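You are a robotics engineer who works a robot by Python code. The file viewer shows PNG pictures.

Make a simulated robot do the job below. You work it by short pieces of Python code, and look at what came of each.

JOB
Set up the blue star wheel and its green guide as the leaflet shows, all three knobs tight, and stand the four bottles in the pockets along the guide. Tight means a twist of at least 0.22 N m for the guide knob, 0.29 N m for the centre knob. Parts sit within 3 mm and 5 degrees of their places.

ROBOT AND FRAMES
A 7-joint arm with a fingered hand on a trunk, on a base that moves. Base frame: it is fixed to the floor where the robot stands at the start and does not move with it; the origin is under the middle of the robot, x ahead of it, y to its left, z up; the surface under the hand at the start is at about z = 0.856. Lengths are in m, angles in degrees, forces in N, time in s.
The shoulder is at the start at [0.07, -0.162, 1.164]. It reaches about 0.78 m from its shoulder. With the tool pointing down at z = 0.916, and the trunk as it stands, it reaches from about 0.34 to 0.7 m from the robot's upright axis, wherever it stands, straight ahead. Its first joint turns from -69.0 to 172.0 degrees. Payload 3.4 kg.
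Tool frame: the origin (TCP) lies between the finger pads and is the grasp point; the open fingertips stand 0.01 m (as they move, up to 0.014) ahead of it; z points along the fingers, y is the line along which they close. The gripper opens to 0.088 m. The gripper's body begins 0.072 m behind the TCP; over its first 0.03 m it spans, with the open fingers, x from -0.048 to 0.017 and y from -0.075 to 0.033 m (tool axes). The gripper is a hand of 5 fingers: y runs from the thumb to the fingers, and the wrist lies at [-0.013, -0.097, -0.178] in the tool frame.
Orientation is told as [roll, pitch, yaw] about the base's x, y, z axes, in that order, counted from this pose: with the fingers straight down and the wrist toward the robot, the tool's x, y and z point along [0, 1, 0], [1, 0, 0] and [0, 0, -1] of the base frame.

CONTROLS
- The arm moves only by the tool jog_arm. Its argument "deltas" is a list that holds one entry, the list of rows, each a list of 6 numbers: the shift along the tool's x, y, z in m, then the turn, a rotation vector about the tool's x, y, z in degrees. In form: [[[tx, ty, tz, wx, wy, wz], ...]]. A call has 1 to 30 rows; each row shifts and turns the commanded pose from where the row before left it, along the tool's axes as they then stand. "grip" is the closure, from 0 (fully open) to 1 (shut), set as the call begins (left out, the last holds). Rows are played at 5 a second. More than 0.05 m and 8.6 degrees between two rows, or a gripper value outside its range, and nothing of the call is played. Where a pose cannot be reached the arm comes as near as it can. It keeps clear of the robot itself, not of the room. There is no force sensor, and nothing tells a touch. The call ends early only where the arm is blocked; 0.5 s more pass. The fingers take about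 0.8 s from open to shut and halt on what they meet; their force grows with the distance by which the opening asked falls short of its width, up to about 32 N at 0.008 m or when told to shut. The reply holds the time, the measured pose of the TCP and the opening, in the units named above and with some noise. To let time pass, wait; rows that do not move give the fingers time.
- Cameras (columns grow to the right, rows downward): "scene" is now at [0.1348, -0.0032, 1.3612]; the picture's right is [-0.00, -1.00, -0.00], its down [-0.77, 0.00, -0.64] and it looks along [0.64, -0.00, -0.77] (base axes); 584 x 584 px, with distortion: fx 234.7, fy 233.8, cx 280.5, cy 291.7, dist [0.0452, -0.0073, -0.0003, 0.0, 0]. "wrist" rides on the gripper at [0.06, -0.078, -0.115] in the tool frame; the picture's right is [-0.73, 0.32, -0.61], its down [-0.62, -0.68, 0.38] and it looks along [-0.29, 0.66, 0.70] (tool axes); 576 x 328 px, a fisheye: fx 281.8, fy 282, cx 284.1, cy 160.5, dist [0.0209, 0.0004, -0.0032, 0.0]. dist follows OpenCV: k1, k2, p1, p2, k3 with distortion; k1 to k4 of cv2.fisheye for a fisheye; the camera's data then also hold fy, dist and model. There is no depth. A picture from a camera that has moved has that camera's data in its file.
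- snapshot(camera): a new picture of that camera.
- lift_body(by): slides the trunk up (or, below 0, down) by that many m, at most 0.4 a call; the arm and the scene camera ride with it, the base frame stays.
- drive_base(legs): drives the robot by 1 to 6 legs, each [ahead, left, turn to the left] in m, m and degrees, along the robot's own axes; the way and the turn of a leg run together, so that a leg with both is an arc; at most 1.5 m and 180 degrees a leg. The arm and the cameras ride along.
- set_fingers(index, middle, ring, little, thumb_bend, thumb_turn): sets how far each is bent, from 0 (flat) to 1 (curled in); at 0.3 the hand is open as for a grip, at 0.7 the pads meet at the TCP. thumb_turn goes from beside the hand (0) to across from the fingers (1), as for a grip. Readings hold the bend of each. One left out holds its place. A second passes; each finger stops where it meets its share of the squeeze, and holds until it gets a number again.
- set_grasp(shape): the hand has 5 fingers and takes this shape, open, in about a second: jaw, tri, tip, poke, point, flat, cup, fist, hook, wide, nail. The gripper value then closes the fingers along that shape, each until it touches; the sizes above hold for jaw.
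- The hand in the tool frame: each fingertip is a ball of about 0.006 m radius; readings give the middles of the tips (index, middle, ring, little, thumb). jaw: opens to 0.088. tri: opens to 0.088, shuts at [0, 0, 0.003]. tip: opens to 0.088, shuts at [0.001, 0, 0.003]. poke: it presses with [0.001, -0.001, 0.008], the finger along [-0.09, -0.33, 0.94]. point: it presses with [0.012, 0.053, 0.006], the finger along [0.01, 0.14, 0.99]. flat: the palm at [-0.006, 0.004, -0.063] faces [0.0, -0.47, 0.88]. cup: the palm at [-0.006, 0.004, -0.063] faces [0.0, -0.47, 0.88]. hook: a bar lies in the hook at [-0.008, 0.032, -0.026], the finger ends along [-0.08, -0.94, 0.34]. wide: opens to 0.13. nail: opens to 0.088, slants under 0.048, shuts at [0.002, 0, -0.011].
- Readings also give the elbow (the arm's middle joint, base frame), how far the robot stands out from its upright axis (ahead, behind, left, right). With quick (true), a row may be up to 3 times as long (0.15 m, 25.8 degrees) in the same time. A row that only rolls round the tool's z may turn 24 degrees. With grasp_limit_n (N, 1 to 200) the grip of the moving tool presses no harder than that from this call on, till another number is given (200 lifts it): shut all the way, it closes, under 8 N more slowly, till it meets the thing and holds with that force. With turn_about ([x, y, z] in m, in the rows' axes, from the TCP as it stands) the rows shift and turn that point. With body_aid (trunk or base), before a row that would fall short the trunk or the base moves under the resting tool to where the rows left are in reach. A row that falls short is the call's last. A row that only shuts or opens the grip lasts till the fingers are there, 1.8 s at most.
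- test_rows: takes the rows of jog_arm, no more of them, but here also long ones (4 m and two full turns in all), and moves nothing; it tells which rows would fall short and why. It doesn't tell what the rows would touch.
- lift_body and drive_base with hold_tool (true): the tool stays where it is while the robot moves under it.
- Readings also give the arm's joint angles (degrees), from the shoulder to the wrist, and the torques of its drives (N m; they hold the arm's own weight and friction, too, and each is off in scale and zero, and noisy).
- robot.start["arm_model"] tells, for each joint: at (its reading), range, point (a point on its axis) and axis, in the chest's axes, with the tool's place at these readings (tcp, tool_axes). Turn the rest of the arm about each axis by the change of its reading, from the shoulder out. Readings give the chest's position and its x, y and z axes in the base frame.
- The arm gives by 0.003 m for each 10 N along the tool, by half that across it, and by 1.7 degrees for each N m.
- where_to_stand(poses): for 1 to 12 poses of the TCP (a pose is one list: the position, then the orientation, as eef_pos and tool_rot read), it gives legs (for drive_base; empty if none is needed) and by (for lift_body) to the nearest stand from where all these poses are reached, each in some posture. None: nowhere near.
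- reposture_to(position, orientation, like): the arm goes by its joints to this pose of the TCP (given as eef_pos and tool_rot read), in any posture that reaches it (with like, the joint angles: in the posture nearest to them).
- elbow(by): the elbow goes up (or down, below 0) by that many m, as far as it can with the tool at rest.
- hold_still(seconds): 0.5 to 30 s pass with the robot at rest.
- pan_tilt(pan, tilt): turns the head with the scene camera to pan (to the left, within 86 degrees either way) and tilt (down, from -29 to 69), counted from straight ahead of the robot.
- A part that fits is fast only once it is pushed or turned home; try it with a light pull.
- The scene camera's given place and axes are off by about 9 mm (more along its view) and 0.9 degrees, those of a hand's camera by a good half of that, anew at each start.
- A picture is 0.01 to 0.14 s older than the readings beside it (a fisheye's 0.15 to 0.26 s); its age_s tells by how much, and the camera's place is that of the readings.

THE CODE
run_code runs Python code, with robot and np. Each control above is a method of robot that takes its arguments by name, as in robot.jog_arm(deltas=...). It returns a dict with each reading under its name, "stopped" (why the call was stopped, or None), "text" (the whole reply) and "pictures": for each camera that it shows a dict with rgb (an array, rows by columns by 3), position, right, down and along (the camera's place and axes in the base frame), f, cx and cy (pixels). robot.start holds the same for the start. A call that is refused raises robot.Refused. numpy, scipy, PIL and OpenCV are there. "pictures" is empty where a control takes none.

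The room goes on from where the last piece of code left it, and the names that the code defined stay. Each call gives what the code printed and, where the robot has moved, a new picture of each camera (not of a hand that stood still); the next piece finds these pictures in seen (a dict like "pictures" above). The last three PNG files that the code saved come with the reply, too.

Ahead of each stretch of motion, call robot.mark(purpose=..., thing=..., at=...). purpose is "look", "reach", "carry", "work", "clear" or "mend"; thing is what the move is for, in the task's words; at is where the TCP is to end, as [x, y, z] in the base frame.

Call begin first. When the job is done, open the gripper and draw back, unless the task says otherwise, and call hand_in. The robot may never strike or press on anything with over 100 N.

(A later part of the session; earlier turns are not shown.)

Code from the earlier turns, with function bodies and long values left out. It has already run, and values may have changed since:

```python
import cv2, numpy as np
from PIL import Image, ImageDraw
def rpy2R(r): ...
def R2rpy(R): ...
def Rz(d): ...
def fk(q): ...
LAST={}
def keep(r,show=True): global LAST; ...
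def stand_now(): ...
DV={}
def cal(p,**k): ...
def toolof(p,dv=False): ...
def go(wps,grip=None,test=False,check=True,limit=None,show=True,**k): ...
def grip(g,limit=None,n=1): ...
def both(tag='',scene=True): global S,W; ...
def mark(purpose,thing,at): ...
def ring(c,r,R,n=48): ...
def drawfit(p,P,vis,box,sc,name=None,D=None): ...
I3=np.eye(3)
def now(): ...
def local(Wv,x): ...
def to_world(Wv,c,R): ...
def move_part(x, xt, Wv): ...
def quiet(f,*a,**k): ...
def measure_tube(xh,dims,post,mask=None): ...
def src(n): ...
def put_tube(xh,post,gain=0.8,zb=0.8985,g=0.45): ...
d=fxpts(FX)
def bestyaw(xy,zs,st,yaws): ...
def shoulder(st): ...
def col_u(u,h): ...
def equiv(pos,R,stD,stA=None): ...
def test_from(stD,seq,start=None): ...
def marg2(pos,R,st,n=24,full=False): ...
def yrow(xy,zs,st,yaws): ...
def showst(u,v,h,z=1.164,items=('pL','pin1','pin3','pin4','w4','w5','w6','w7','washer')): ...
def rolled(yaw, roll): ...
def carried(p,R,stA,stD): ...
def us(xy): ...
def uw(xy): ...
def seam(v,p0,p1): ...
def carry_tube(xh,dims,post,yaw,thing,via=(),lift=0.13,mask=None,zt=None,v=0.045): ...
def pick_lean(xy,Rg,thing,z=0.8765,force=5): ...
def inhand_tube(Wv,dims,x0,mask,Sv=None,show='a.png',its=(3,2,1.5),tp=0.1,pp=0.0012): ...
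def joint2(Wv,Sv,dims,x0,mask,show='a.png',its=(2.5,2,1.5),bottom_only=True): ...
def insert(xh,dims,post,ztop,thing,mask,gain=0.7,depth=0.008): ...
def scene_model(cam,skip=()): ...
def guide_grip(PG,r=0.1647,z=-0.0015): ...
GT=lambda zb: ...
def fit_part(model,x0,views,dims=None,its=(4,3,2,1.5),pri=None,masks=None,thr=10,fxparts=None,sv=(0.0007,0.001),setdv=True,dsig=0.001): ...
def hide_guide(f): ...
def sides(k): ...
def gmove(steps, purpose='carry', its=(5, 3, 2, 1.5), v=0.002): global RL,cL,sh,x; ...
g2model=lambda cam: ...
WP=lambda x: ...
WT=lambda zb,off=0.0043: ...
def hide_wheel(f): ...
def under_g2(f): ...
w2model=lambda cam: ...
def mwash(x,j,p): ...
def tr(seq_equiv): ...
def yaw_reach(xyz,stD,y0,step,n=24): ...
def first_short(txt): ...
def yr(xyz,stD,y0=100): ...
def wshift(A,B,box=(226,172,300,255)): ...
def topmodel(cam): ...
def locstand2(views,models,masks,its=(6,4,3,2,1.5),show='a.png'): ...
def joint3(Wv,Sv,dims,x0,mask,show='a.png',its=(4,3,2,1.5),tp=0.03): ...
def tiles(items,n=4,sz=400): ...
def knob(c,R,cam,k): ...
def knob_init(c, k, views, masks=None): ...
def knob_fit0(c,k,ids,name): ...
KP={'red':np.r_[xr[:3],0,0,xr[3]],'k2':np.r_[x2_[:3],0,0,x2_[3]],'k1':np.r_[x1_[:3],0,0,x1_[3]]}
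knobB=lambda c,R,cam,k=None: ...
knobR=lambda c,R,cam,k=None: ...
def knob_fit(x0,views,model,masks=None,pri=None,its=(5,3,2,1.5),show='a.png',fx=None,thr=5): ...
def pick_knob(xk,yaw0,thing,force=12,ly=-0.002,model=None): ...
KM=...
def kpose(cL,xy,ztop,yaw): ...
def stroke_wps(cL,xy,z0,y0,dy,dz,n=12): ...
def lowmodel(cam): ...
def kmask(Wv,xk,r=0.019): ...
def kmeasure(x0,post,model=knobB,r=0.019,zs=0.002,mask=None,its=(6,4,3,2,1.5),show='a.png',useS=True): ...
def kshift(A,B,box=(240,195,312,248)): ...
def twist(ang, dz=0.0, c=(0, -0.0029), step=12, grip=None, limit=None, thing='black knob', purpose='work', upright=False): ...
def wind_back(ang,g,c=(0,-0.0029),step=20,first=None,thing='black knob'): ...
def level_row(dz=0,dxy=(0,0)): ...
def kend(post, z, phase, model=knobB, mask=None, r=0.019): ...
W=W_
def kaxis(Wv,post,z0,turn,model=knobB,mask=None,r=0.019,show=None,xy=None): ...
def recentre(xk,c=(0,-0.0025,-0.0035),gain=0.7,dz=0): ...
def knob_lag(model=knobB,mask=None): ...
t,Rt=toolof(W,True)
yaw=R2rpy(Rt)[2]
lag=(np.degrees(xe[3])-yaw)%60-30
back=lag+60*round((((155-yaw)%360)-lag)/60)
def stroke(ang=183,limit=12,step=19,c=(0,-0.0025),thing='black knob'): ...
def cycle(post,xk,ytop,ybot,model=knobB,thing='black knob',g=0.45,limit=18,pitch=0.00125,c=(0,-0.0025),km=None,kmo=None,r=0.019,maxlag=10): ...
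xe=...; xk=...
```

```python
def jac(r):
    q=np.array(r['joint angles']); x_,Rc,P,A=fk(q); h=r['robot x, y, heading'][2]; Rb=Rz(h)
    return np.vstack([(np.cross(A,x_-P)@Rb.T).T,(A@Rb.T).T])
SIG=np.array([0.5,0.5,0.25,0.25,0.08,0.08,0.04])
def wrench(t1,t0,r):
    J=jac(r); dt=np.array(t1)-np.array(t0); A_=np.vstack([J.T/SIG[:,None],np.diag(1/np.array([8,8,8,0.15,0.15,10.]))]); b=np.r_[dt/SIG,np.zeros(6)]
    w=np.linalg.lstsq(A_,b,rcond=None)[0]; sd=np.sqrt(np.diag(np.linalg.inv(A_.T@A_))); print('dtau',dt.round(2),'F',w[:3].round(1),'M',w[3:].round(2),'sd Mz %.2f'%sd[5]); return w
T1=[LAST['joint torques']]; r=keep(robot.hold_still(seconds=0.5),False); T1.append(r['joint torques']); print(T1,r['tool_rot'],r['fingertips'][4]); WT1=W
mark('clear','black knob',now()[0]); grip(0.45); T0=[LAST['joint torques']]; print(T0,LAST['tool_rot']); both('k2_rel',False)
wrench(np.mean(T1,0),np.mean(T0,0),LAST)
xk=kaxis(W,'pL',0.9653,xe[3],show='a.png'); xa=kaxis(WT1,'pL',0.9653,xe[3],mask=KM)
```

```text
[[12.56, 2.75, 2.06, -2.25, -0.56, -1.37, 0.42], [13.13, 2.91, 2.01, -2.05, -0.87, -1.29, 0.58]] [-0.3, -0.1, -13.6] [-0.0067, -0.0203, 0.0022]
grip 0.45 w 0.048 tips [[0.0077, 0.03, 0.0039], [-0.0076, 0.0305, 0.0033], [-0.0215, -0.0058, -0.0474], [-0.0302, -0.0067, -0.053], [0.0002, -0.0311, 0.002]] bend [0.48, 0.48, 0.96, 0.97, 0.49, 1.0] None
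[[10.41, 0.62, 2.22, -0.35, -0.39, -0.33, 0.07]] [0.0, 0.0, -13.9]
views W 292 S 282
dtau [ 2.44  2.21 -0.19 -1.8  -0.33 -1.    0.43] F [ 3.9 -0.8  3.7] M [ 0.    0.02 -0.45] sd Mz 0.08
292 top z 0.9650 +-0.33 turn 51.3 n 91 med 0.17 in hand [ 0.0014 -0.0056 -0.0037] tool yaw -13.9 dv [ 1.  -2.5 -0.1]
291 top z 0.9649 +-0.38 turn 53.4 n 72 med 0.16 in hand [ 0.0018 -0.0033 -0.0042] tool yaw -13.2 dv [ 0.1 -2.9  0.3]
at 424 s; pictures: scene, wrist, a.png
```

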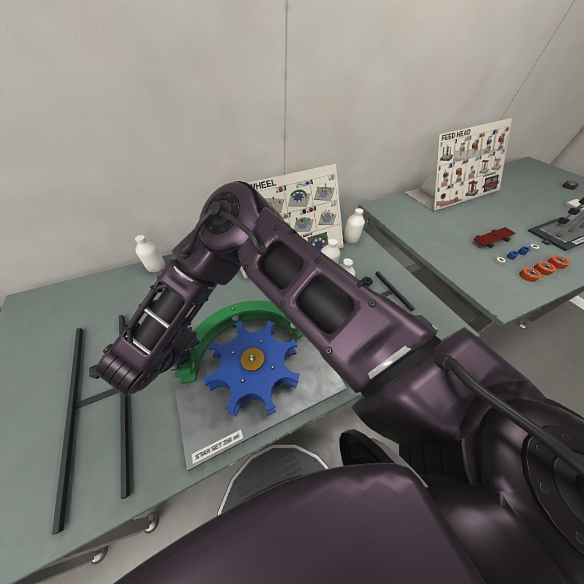

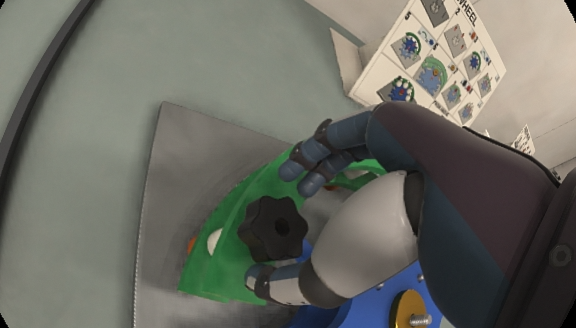

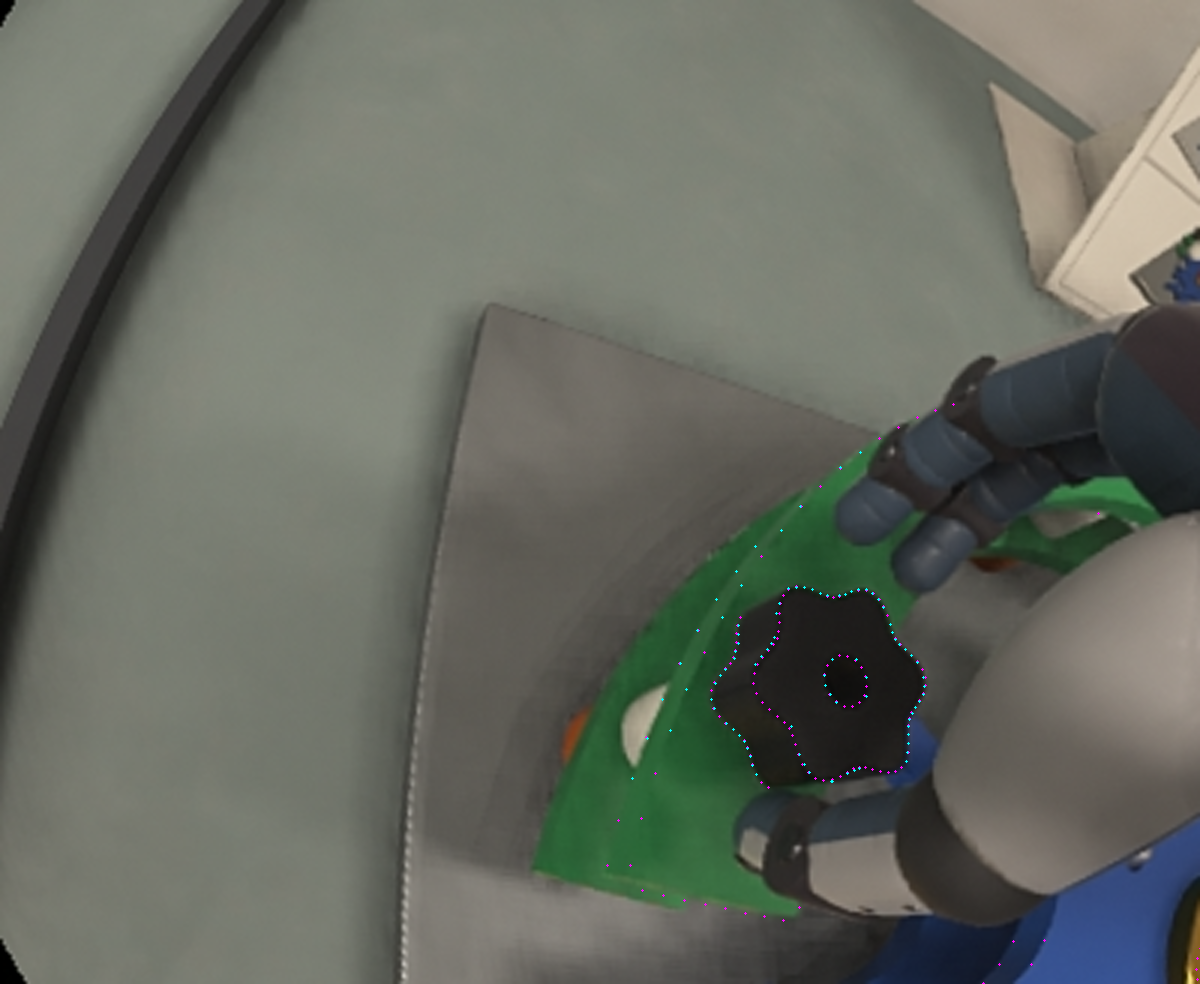

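```python
import inspect
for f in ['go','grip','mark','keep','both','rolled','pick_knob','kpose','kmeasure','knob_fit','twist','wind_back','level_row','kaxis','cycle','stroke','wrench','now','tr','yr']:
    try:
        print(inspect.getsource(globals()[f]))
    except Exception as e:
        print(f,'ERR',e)
print(now())
```

```text
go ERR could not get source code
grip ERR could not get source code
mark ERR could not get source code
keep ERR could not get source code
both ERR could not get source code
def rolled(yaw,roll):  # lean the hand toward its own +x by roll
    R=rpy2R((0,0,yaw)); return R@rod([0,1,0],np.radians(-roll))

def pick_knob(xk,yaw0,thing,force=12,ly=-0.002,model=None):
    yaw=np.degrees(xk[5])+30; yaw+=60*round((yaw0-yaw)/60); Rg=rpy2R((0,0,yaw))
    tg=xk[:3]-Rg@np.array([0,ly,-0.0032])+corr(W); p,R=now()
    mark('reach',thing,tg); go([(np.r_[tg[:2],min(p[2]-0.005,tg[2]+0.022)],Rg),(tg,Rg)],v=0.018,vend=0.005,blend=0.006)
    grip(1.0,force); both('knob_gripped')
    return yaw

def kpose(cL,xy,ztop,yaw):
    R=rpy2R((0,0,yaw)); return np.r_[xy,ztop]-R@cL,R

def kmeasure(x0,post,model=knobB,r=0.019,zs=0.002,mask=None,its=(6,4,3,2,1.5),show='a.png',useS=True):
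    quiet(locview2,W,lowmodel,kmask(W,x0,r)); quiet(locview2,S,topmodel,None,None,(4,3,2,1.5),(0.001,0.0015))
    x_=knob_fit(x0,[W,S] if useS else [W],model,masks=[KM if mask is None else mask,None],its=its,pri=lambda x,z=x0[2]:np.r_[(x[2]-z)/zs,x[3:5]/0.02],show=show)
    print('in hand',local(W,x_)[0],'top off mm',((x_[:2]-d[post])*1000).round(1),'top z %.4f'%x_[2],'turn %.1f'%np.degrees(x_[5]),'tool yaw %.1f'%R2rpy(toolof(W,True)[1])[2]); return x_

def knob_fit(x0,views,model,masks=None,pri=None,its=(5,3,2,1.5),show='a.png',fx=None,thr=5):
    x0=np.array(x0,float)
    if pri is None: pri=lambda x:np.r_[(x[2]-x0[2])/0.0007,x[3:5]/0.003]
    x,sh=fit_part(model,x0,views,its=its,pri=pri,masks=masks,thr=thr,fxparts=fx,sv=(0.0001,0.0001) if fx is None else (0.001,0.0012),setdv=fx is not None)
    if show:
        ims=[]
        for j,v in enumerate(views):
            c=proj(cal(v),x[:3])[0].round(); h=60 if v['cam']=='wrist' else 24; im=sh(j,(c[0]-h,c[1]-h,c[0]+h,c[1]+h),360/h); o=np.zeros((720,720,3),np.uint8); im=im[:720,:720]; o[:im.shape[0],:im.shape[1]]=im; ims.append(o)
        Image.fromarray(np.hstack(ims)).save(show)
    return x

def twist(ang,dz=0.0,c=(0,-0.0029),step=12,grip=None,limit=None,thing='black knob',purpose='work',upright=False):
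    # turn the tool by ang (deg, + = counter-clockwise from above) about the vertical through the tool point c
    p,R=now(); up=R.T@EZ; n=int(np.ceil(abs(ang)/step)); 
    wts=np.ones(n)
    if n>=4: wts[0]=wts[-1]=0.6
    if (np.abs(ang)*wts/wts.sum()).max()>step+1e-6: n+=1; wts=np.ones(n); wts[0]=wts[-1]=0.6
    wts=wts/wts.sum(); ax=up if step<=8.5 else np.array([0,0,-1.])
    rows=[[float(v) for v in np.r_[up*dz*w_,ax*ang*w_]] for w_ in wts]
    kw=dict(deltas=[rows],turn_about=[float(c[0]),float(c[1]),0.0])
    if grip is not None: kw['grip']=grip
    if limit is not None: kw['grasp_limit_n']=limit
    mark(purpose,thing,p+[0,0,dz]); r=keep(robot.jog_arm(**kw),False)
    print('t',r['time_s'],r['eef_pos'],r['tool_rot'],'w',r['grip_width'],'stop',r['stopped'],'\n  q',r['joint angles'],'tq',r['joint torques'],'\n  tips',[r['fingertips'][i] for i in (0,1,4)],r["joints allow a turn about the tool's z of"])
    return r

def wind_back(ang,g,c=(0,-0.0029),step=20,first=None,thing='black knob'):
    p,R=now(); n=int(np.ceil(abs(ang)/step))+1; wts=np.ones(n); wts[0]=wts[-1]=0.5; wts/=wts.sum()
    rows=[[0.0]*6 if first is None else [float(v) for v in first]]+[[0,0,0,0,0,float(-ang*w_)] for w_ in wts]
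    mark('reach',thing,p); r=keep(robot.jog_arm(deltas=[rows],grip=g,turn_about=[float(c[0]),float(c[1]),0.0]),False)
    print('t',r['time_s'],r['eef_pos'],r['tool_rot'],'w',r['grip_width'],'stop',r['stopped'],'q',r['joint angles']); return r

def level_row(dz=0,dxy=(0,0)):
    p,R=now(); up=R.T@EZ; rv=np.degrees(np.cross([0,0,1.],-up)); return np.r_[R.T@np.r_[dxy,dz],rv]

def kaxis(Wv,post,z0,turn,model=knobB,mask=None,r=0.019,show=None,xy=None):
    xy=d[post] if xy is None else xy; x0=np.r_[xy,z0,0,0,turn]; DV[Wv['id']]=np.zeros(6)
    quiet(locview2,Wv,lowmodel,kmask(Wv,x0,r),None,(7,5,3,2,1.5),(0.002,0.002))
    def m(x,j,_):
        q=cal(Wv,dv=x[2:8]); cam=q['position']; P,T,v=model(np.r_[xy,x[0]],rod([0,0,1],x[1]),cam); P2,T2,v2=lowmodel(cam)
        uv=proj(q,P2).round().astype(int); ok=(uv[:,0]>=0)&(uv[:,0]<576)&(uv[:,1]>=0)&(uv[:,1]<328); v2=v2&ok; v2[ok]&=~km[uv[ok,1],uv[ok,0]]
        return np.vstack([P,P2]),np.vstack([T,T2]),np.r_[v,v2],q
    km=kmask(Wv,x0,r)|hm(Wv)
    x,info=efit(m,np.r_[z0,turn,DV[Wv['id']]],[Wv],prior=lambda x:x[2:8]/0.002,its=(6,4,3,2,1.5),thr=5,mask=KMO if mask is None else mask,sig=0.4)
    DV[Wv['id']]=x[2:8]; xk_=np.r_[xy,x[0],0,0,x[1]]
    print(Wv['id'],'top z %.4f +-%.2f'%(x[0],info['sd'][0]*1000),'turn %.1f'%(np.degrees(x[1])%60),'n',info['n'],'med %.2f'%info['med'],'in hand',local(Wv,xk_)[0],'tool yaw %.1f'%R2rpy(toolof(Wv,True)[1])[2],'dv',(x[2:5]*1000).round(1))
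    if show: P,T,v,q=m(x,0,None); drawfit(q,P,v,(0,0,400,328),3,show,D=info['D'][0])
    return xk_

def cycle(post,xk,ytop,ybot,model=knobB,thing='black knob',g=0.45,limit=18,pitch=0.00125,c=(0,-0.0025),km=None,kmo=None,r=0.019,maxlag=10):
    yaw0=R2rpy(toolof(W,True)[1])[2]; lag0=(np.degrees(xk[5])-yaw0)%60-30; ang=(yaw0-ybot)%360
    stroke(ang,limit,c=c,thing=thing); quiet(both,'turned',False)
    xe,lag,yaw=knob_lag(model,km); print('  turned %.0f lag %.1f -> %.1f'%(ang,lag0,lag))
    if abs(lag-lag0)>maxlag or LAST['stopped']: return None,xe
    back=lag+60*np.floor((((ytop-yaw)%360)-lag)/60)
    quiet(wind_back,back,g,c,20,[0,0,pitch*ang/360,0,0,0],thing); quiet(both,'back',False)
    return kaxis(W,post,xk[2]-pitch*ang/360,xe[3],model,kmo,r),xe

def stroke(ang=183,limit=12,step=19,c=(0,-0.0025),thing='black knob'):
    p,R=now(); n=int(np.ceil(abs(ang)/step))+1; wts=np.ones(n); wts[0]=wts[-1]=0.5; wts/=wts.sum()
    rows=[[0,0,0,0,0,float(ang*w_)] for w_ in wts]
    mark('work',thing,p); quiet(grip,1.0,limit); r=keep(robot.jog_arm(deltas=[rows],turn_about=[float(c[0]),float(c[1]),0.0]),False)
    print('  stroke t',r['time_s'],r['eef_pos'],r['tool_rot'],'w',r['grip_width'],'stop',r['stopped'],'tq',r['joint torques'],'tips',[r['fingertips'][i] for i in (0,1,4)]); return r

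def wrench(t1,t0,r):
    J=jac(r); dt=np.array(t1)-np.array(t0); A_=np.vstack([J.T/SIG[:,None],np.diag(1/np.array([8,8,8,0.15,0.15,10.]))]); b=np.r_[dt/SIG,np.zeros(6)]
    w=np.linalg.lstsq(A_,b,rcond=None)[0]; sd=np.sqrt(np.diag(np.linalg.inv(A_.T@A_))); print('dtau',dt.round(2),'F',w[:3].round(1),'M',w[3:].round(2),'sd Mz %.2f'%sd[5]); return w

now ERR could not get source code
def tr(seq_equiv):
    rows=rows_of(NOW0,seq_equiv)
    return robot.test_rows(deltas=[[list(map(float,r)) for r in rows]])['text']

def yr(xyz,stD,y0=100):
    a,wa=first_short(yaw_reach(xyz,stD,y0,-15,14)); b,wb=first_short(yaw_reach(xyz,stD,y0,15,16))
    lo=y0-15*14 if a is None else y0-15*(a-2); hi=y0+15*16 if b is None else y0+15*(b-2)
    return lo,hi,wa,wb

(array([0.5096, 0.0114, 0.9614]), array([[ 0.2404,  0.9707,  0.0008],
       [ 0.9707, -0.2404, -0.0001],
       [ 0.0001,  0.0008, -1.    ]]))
at 424 s; pictures: none, as the robot has not moved
```

```python
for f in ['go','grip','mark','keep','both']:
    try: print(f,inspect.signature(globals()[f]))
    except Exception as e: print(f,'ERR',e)
import dis
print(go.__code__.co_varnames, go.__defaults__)
both('now')
Image.fromarray(S['rgb']).resize((1168,1168),Image.LANCZOS).save('s.png')
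Image.fromarray(W['rgb']).resize((1152,656),Image.LANCZOS).save('w.png')
st=stand_now(); print(st)
print(yrow(KP['k1'],[0.875,0.92,1.05],st,range(-90,121,30)))
print(yrow(KP['red'],[0.875,0.92,1.05],st,range(-90,181,30)))
print(yrow(d['pR'],[0.96,1.0],st,range(-90,251,30)))
```

```text
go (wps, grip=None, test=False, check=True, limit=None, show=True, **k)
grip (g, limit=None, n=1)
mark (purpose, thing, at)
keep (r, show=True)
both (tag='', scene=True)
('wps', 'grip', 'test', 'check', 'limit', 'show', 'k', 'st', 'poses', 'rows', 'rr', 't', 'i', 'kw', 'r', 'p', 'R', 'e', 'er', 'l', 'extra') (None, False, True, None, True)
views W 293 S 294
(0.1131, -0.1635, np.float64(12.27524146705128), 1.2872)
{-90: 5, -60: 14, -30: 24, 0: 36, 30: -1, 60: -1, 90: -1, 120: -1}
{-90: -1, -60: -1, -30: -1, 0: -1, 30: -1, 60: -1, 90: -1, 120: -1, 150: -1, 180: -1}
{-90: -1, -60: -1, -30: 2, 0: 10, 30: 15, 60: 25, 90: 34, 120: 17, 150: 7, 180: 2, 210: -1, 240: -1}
at 424 s; pictures: s.png, w.png
```

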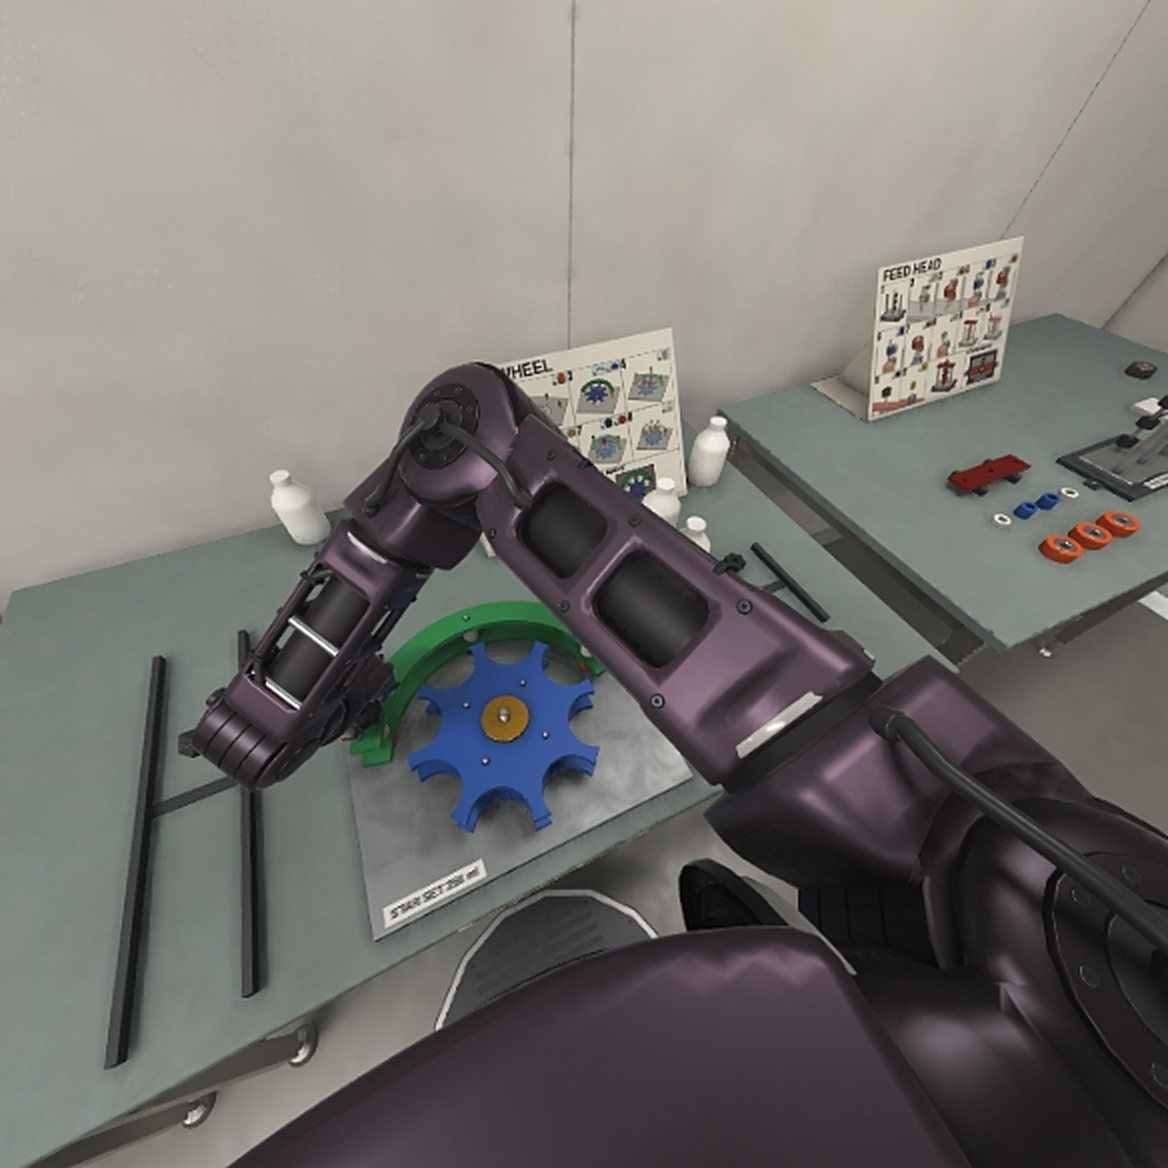

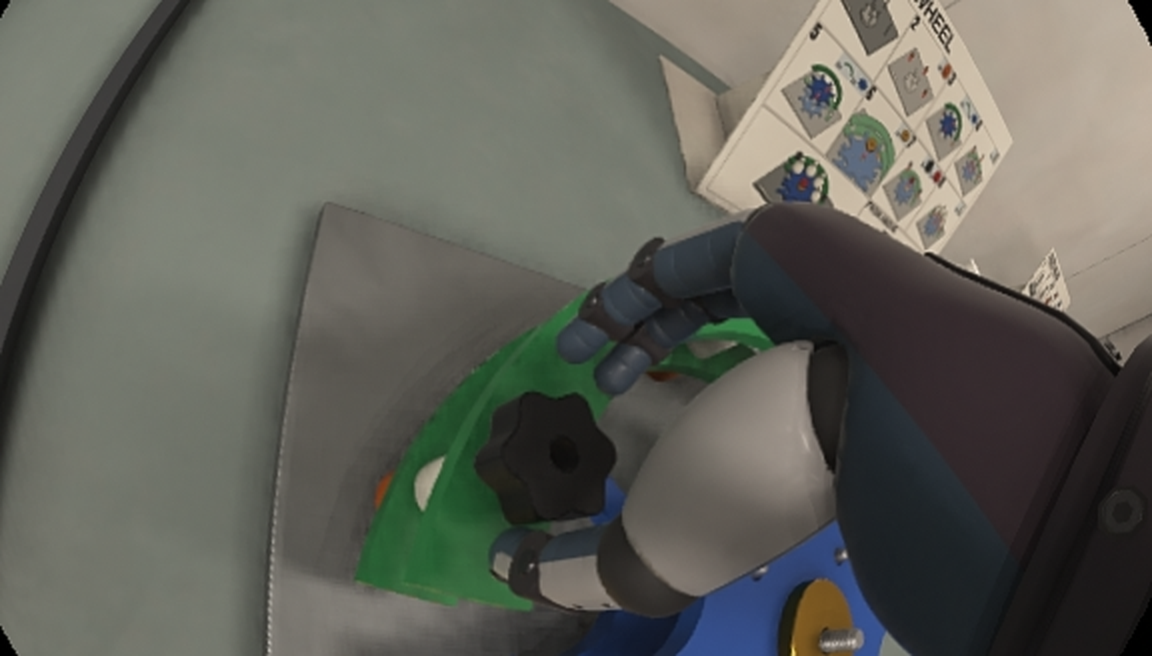

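```python
p,R=now(); k=KP['k1']
for yaw in (29,20,10,0):
    Rg=rpy2R((0,0,yaw))
    wps=[(p+[0,0,0.07],R),(np.array([0.56,-0.30,1.06]),rpy2R((0,0,yaw*0.6))),(np.array([k[0]-0.03,k[1]-0.0,1.04]),Rg),(np.r_[k[:2],0.97],Rg),(np.r_[k[:2],0.875],Rg)]
    print(yaw); go(wps,test=True)
```

```text
29
24 rows: would fall short: row 24 (row 24: the arm is stretched; short by 0.005 m and 0.0 degrees; the last pose is in reach with the trunk moved by -0.15 m; with body_aid the robot looks for a place from which the rows are in reach)
20
24 rows: every row is in reach
10
24 rows: every row is in reach
0
24 rows: every row is in reach
at 424 s; pictures: scene, wrist
```

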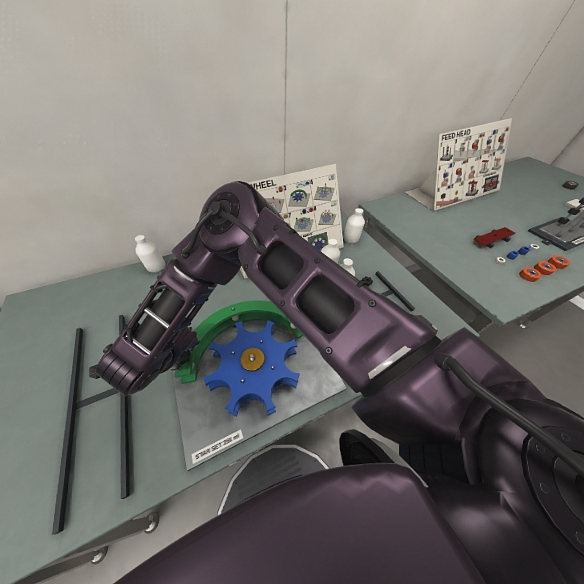

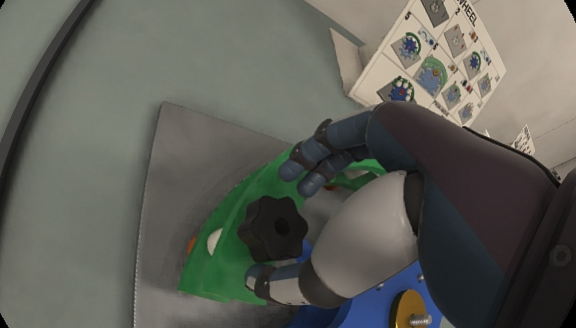

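```python
NOW0=now(); STA=stand_now()
for z in (1.287,1.24,1.2):
    st=(STA[0],STA[1],STA[2],z)
    print(z,'pR',yr(np.r_[d['pR'],0.965],st)[:2],'hub',yr(np.r_[d['hub'],0.97],st)[:2])
p,R=now()
for yaw in (25,23):
    Rg=rpy2R((0,0,yaw))
    wps=[(p+[0,0,0.07],R),(np.array([0.56,-0.30,1.06]),rpy2R((0,0,yaw*0.6))),(np.array([k[0]-0.03,k[1]-0.0,1.04]),Rg),(np.r_[k[:2],0.97],Rg),(np.r_[k[:2],0.872],Rg)]
    print(yaw); go(wps,test=True)
```

```text
1.287 pR (-80, 235) hub (-20, 310)
1.24 pR (-80, 235) hub (55, 295)
1.2 pR (-95, 175) hub (70, 280)
25
24 rows: every row is in reach
23
24 rows: every row is in reach
at 424 s; pictures: scene, wrist
```

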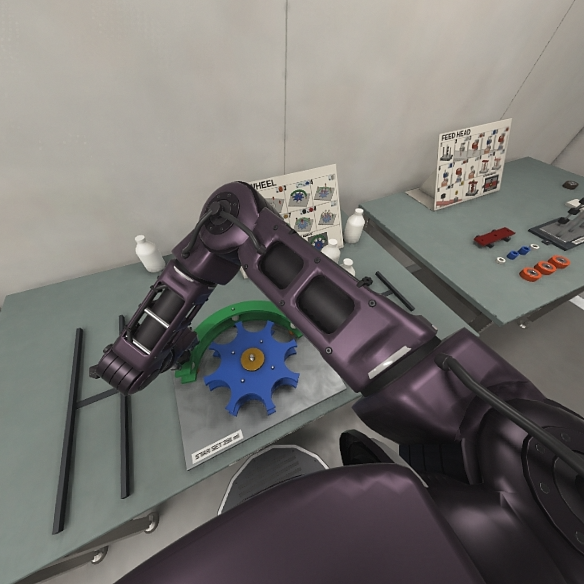

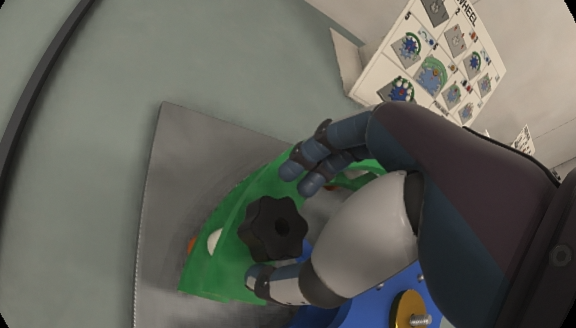

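```python
p,R=now(); k=KP['k1']; Rg=rpy2R((0,0,23))
tg=np.r_[k[:2],0.912]
wps=[(p+[0,0,0.06],R),(np.array([0.56,-0.28,1.05]),rpy2R((0,0,8))),(np.array([k[0]-0.045,k[1]+0.01,1.03]),Rg),(np.r_[k[:2],0.96],Rg),(tg,Rg)]
mark('reach','black knob',tg); go(wps,grip=0.45)
both('k1 hover')
xk=knob_fit(KP['k1'],[W],knobB,its=(7,5,3,2,1.5)); print(local(W,xk)[0])
```

```text
t 429.4 at [ 0.7124 -0.567   0.9118] [-0.11  0.2  23.  ] err mm [ 1.1  0.  -0.2] deg [-0.18  0.14 -0.  ] w 0.048 
   q [64.1, 64.2, -99.4, 42.8, 145.6, -34.6, -62.8] el [0.4091, -0.5362, 1.2149] tq [8.73, 6.11, 1.74, -1.14, 0.23, 0.27, 0.14]
views W 295 S 296
pose [ 0.7108 -0.5662  0.8779] [-0.04  1.07 -1.08] [] [91] med 0.12 inl 0.97 sd [0.21 0.13 0.35 0.17 0.35 0.32] dv [[0.0, 0.0, -0.0]]
[ 0.0015 -0.0011  0.0339]
at 429 s; pictures: scene, wrist, a.png
```

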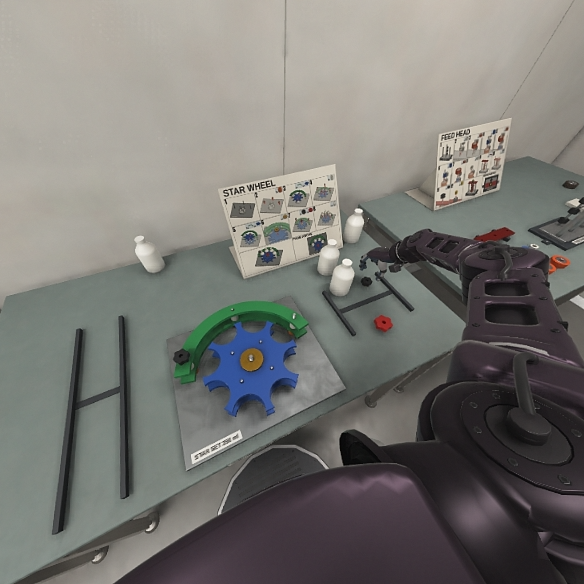

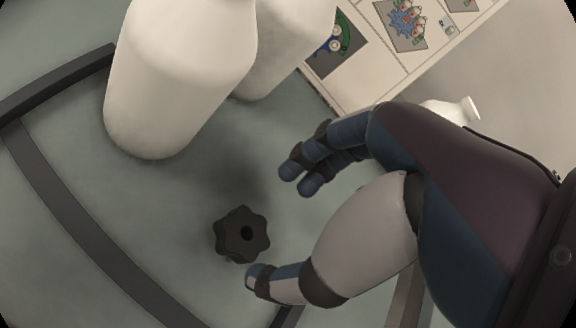

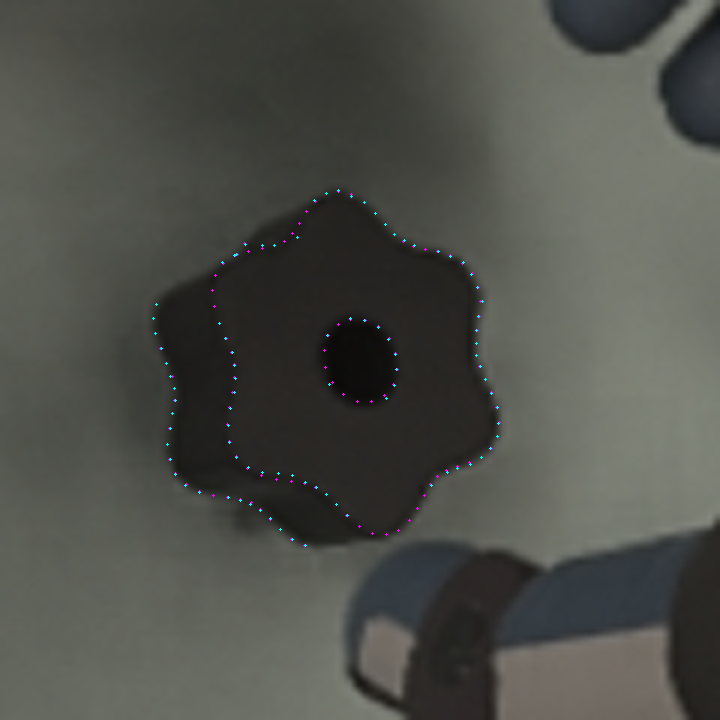

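```python
x_=xk.copy(); x_[5]=np.radians(-6); x_[2]=0.877
pick_knob(x_,24,'black knob')
xk=knob_fit(xk,[W],knobB,masks=[KM],pri=lambda x:np.r_[(x[2]-0.877)/0.0015,x[3:5]/0.02]); cL,RL=local(W,xk); print(cL,R2rpy(toolof(W,True)[1]))
```

```text
t 430.6 at [ 0.7128 -0.565   0.8739] [ 0.29 -0.22 24.01] err mm [0.2 0.3 0.1] deg [ 0.36 -0.08  0.01] w 0.048 
   q [54.3, 56.4, -86.4, 28.5, 146.5, -39.9, -71.7] el [0.4175, -0.5064, 1.1717] tq [8.64, 7.41, 1.13, -0.84, 0.25, 0.33, 0.13]
grip 1.0 w 0.0268 tips [[0.0069, 0.0173, 0.0035], [-0.0074, 0.0176, 0.0027], [-0.021, -0.0052, -0.0482], [-0.0298, -0.0073, -0.0534], [-0.0003, -0.0228, 0.0017]] bend [0.6, 0.59, 0.96, 0.97, 0.56, 1.0] None
views W 297 S 298
pose [ 0.7092 -0.5673  0.8766] [-0.79  0.34 -1.18] [] [47] med 0.11 inl 0.98 sd [0.26 0.13 0.37 0.6  0.58 0.45] dv [[0.0, -0.0, 0.0]]
[-0.0003 -0.0039 -0.0026] [ 0.1901 -0.133  23.9974]
at 432 s; pictures: scene, wrist, a.png
```

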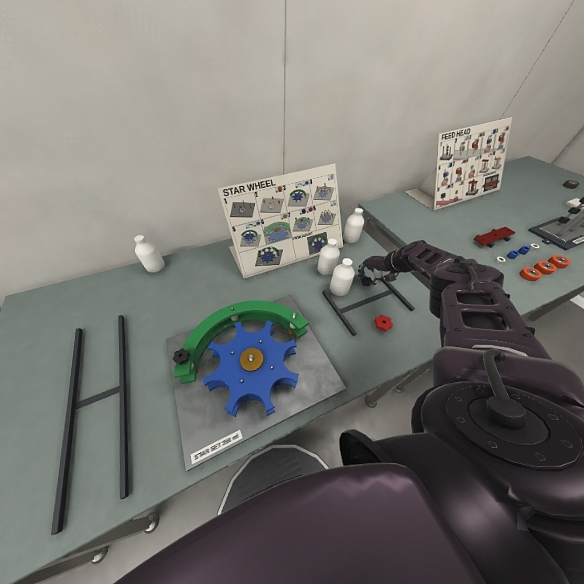

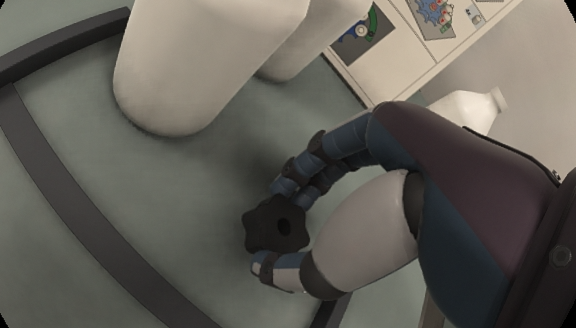

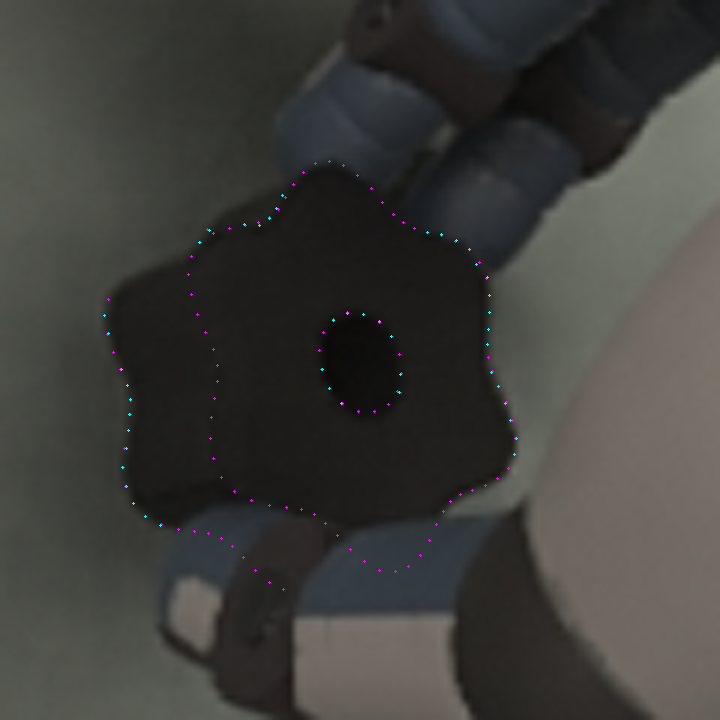

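```python
p,R=now()
tg,Rg=kpose(cL,d['pR'],0.988,205)
wps=[(p+[-0.003,0,0.05],R),(np.array([0.665,-0.55,1.0]),rpy2R((0,0,35))),(np.array([0.60,-0.44,1.04]),rpy2R((0,0,90))),(np.array([0.575,-0.33,1.04]),rpy2R((0,0,160))),(tg+[0,0,0.025],Rg),(tg,Rg)]
go(wps,test=True)
wps2=wps+[(tg-[0,0,0.022],Rg)]+[(tg-[0,0,0.022],rpy2R((0,0,y))) for y in (150,90,30,-30,-55)]
NOW0=now(); print(tr(wps2))
```

```text
31 rows: every row is in reach
every row is in reach
fingertips at the last pose, as now bent (base frame): [[0.583, -0.285, 0.958], [0.572, -0.294, 0.959], [0.547, -0.282, 1.01], [0.539, -0.287, 1.015], [0.555, -0.257, 0.96]]
at 432 s; pictures: scene, wrist
```

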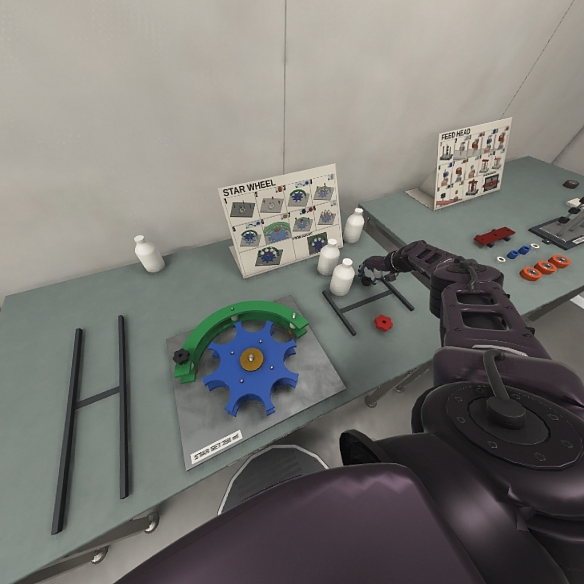

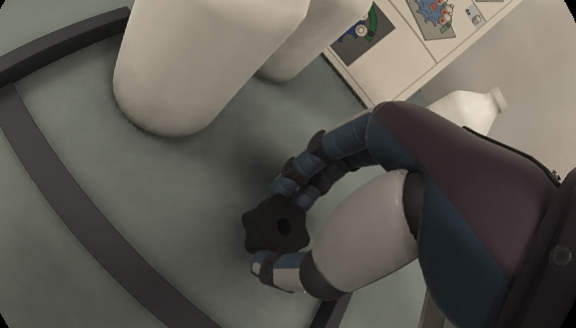

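```python
p,R=now()
tg,Rg=kpose(cL,d['pR'],0.988,205)
wps=[(p+[-0.003,0,0.05],R),(np.array([0.665,-0.55,1.0]),rpy2R((0,0,45))),(np.array([0.60,-0.44,1.04]),rpy2R((0,0,105))),(np.array([0.575,-0.33,1.035]),rpy2R((0,0,165))),(tg+[0,0,0.02],rpy2R((0,0,200))),(tg,Rg)]
mark('carry','black knob',tg); go(wps)
both('k1 over post')
xk=kmeasure(to_world(W,cL,RL),'pR')
```

```text
t 438.4 at [ 0.5685 -0.2757  0.9856] [  -0.17   -0.   -154.93] err mm [-0.1  0.   0.1] deg [0.15 0.07 0.07] w 0.0246 
   q [103.9, 27.4, -142.5, 84.9, 129.9, -80.6, -158.2] el [0.512, -0.3699, 1.3332] tq [12.35, -0.5, 1.87, -1.13, 0.18, -0.48, 0.04]
views W 299 S 300
pose [ 0.5704 -0.2738  0.9881] [ -0.09  -0.74 179.69] [] [47, 80] med 0.26 inl 0.87 sd [0.28 0.14 0.37 0.66 0.49 0.53] dv [[-0.0, -0.0, -0.0], [0.4, -1.0, -0.0]]
in hand [-0.0011 -0.0036 -0.0031] top off mm [-1.6 -0. ] top z 0.9881 turn 179.7 tool yaw -155.0
at 438 s; pictures: scene, wrist, a.png
```

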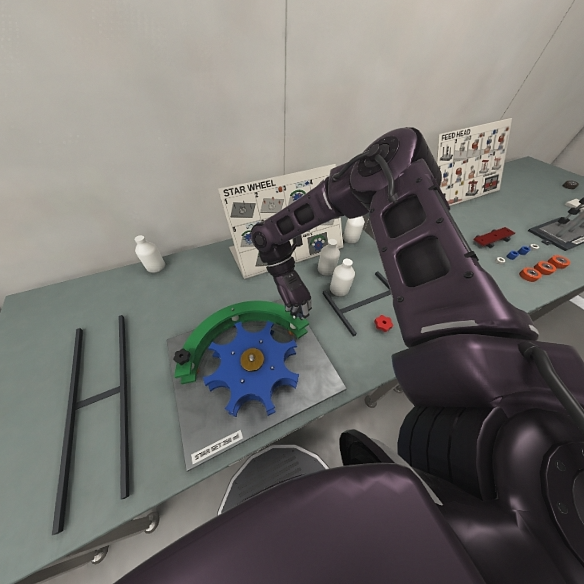

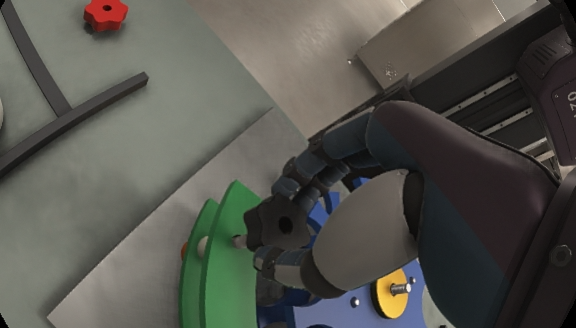

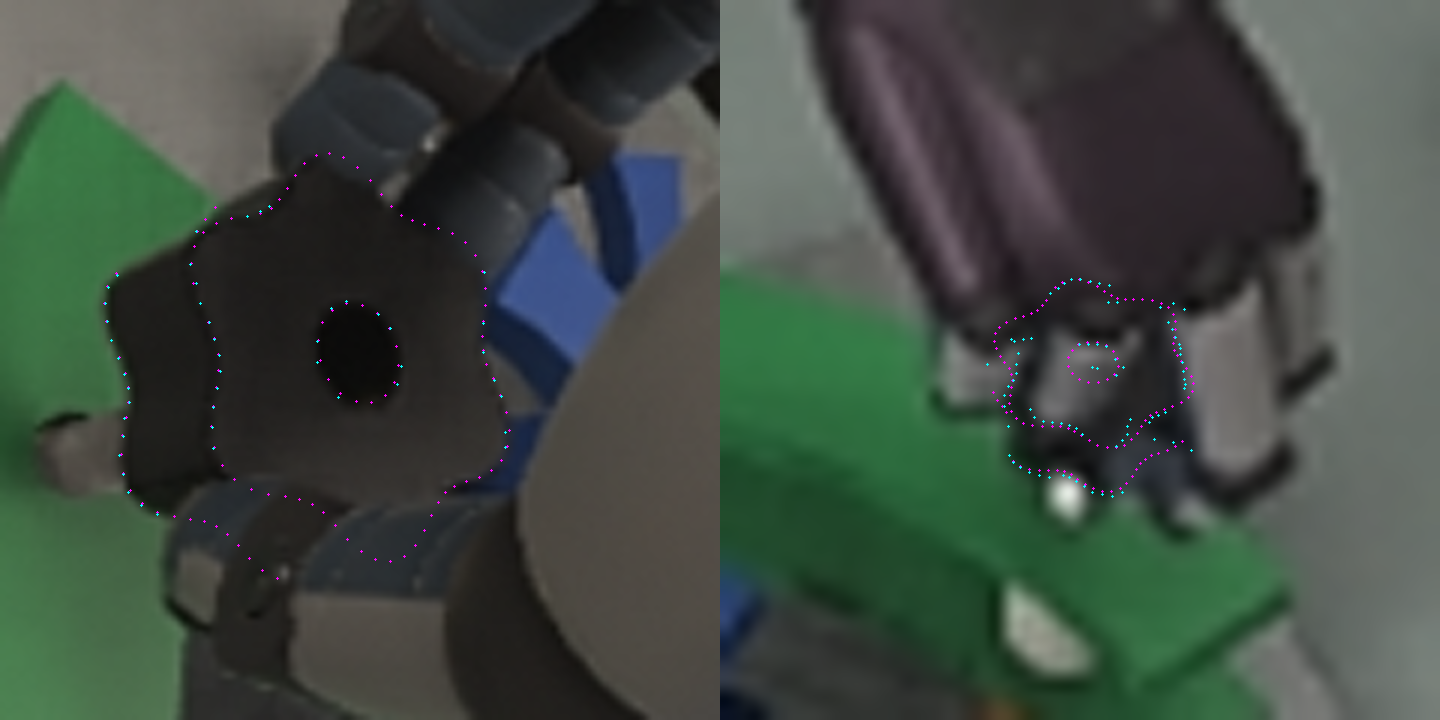

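```python
xk=kmeasure(xk,'pR',useS=False,show=None)
print(DV[W['id']]*1000)
q=cal(W)
P=np.vstack([ring(np.r_[d['pR'],z],0.004,I3)[0] for z in (0.941,0.9565)]+[ring(np.r_[d['hub'],z],0.005,I3)[0] for z in (0.9485,0.9637)])
P2,T2,v2=lowmodel(q['position'])
drawfit(q,np.vstack([P,P2]),np.r_[np.ones(len(P),bool),v2],(150,140,450,328),5,'a.png')
```

```text
pose [ 0.571  -0.2739  0.9889] [  0.54  -1.03 179.08] [] [47] med 0.17 inl 0.96 sd [0.3  0.14 0.39 0.66 0.5  0.52] dv [[-0.0, 0.0, -0.0]]
in hand [-0.0009 -0.004  -0.0038] top off mm [-1.  -0.1] top z 0.9889 turn 179.1 tool yaw -155.0
[-0.7639 -0.4352 -0.3803 -2.5508  0.0566 -0.4197]
at 438 s; pictures: a.png
```

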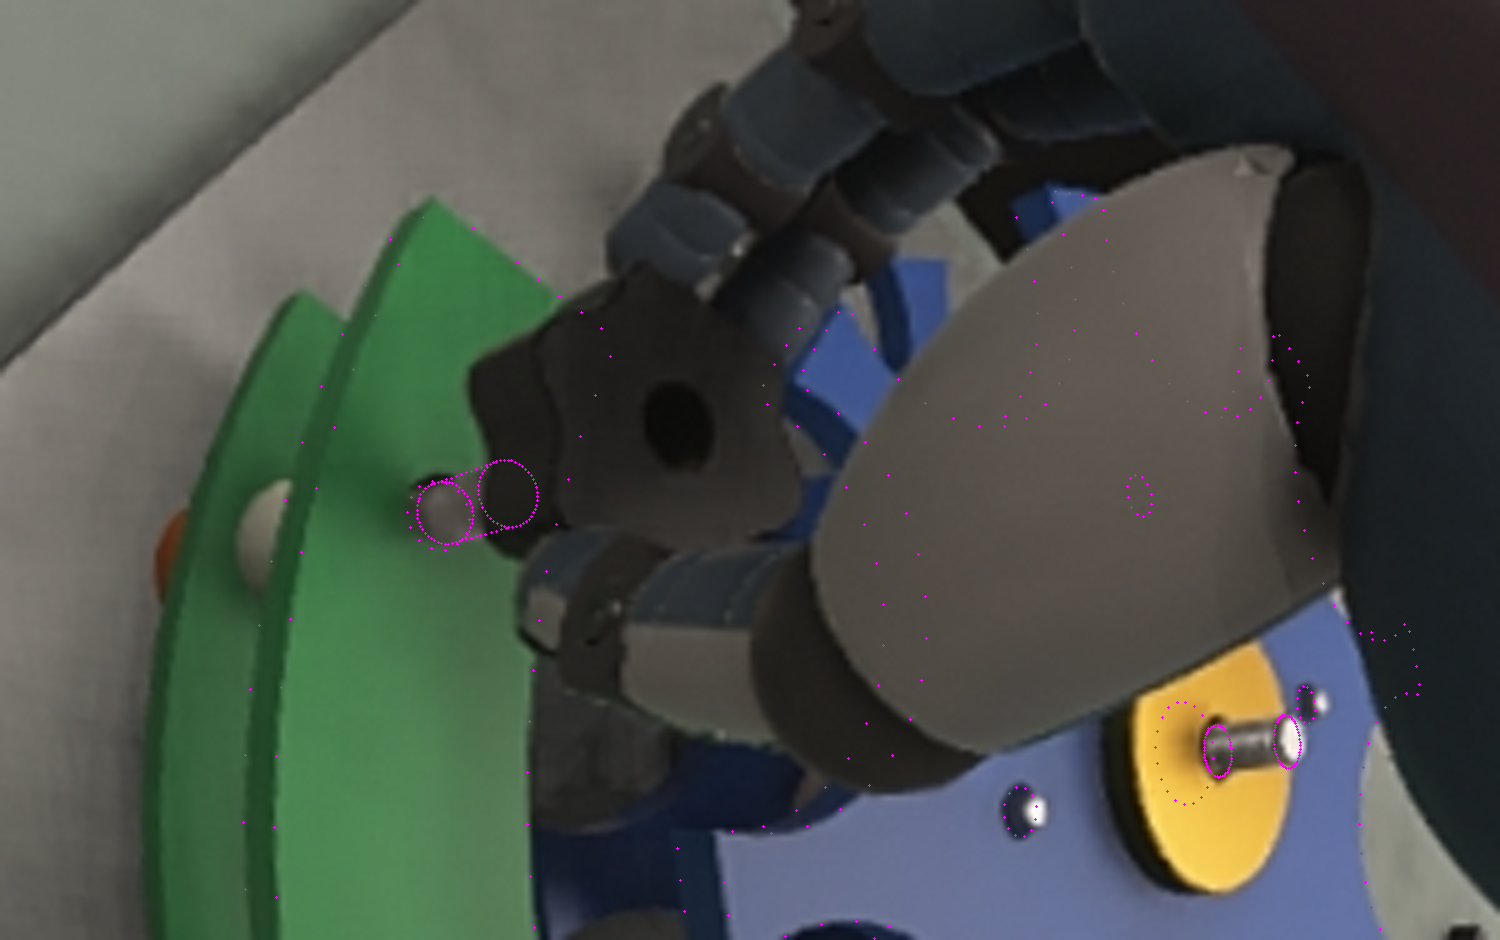

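```python
x1=xk.copy(); x1[3:5]*=0.5; x1[:3]=(xk[:3]+np.array([0.5704,-0.2738,0.9881]))/2
cL,RL=local(W,x1)
a,Ra=move_part(x1,np.r_[d['pR'],0.983,0,0,xk[5]],W); b,Rb=move_part(x1,np.r_[d['pR'],0.9700,0,0,xk[5]],W)
T0=LAST['joint torques']
mark('carry','black knob',b); go([(a,Ra),(b,Rb)],v=0.006,vend=0.003,blend=0.002)
both('k1 on post')
xk=kmeasure(to_world(W,cL,RL),'pR',useS=False); print(cL)
```

```text
t 439.8 at [ 0.5698 -0.2749  0.9656] [  -0.05   -0.78 -154.91] err mm [ 0.1  0.8 -1.5] deg [-0.16  0.14  0.03] w 0.0248 
   q [100.6, 26.4, -141.9, 82.0, 129.3, -80.4, -158.9] el [0.5156, -0.3619, 1.3193] tq [12.48, -0.78, 1.52, -1.1, -0.07, -0.16, 0.14]
views W 301 S 302
pose [ 0.5716 -0.2735  0.9702] [  1.27  -4.26 178.83] [] [46] med 0.16 inl 0.93 sd [0.34 0.14 0.42 0.74 0.55 0.59] dv [[-0.0, 0.0, -0.0]]
in hand [-0.0012 -0.0049 -0.0025] top off mm [-0.4  0.4] top z 0.9702 turn 178.8 tool yaw -154.9
[-0.001  -0.0037 -0.0034]
at 440 s; pictures: scene, wrist, a.png
```

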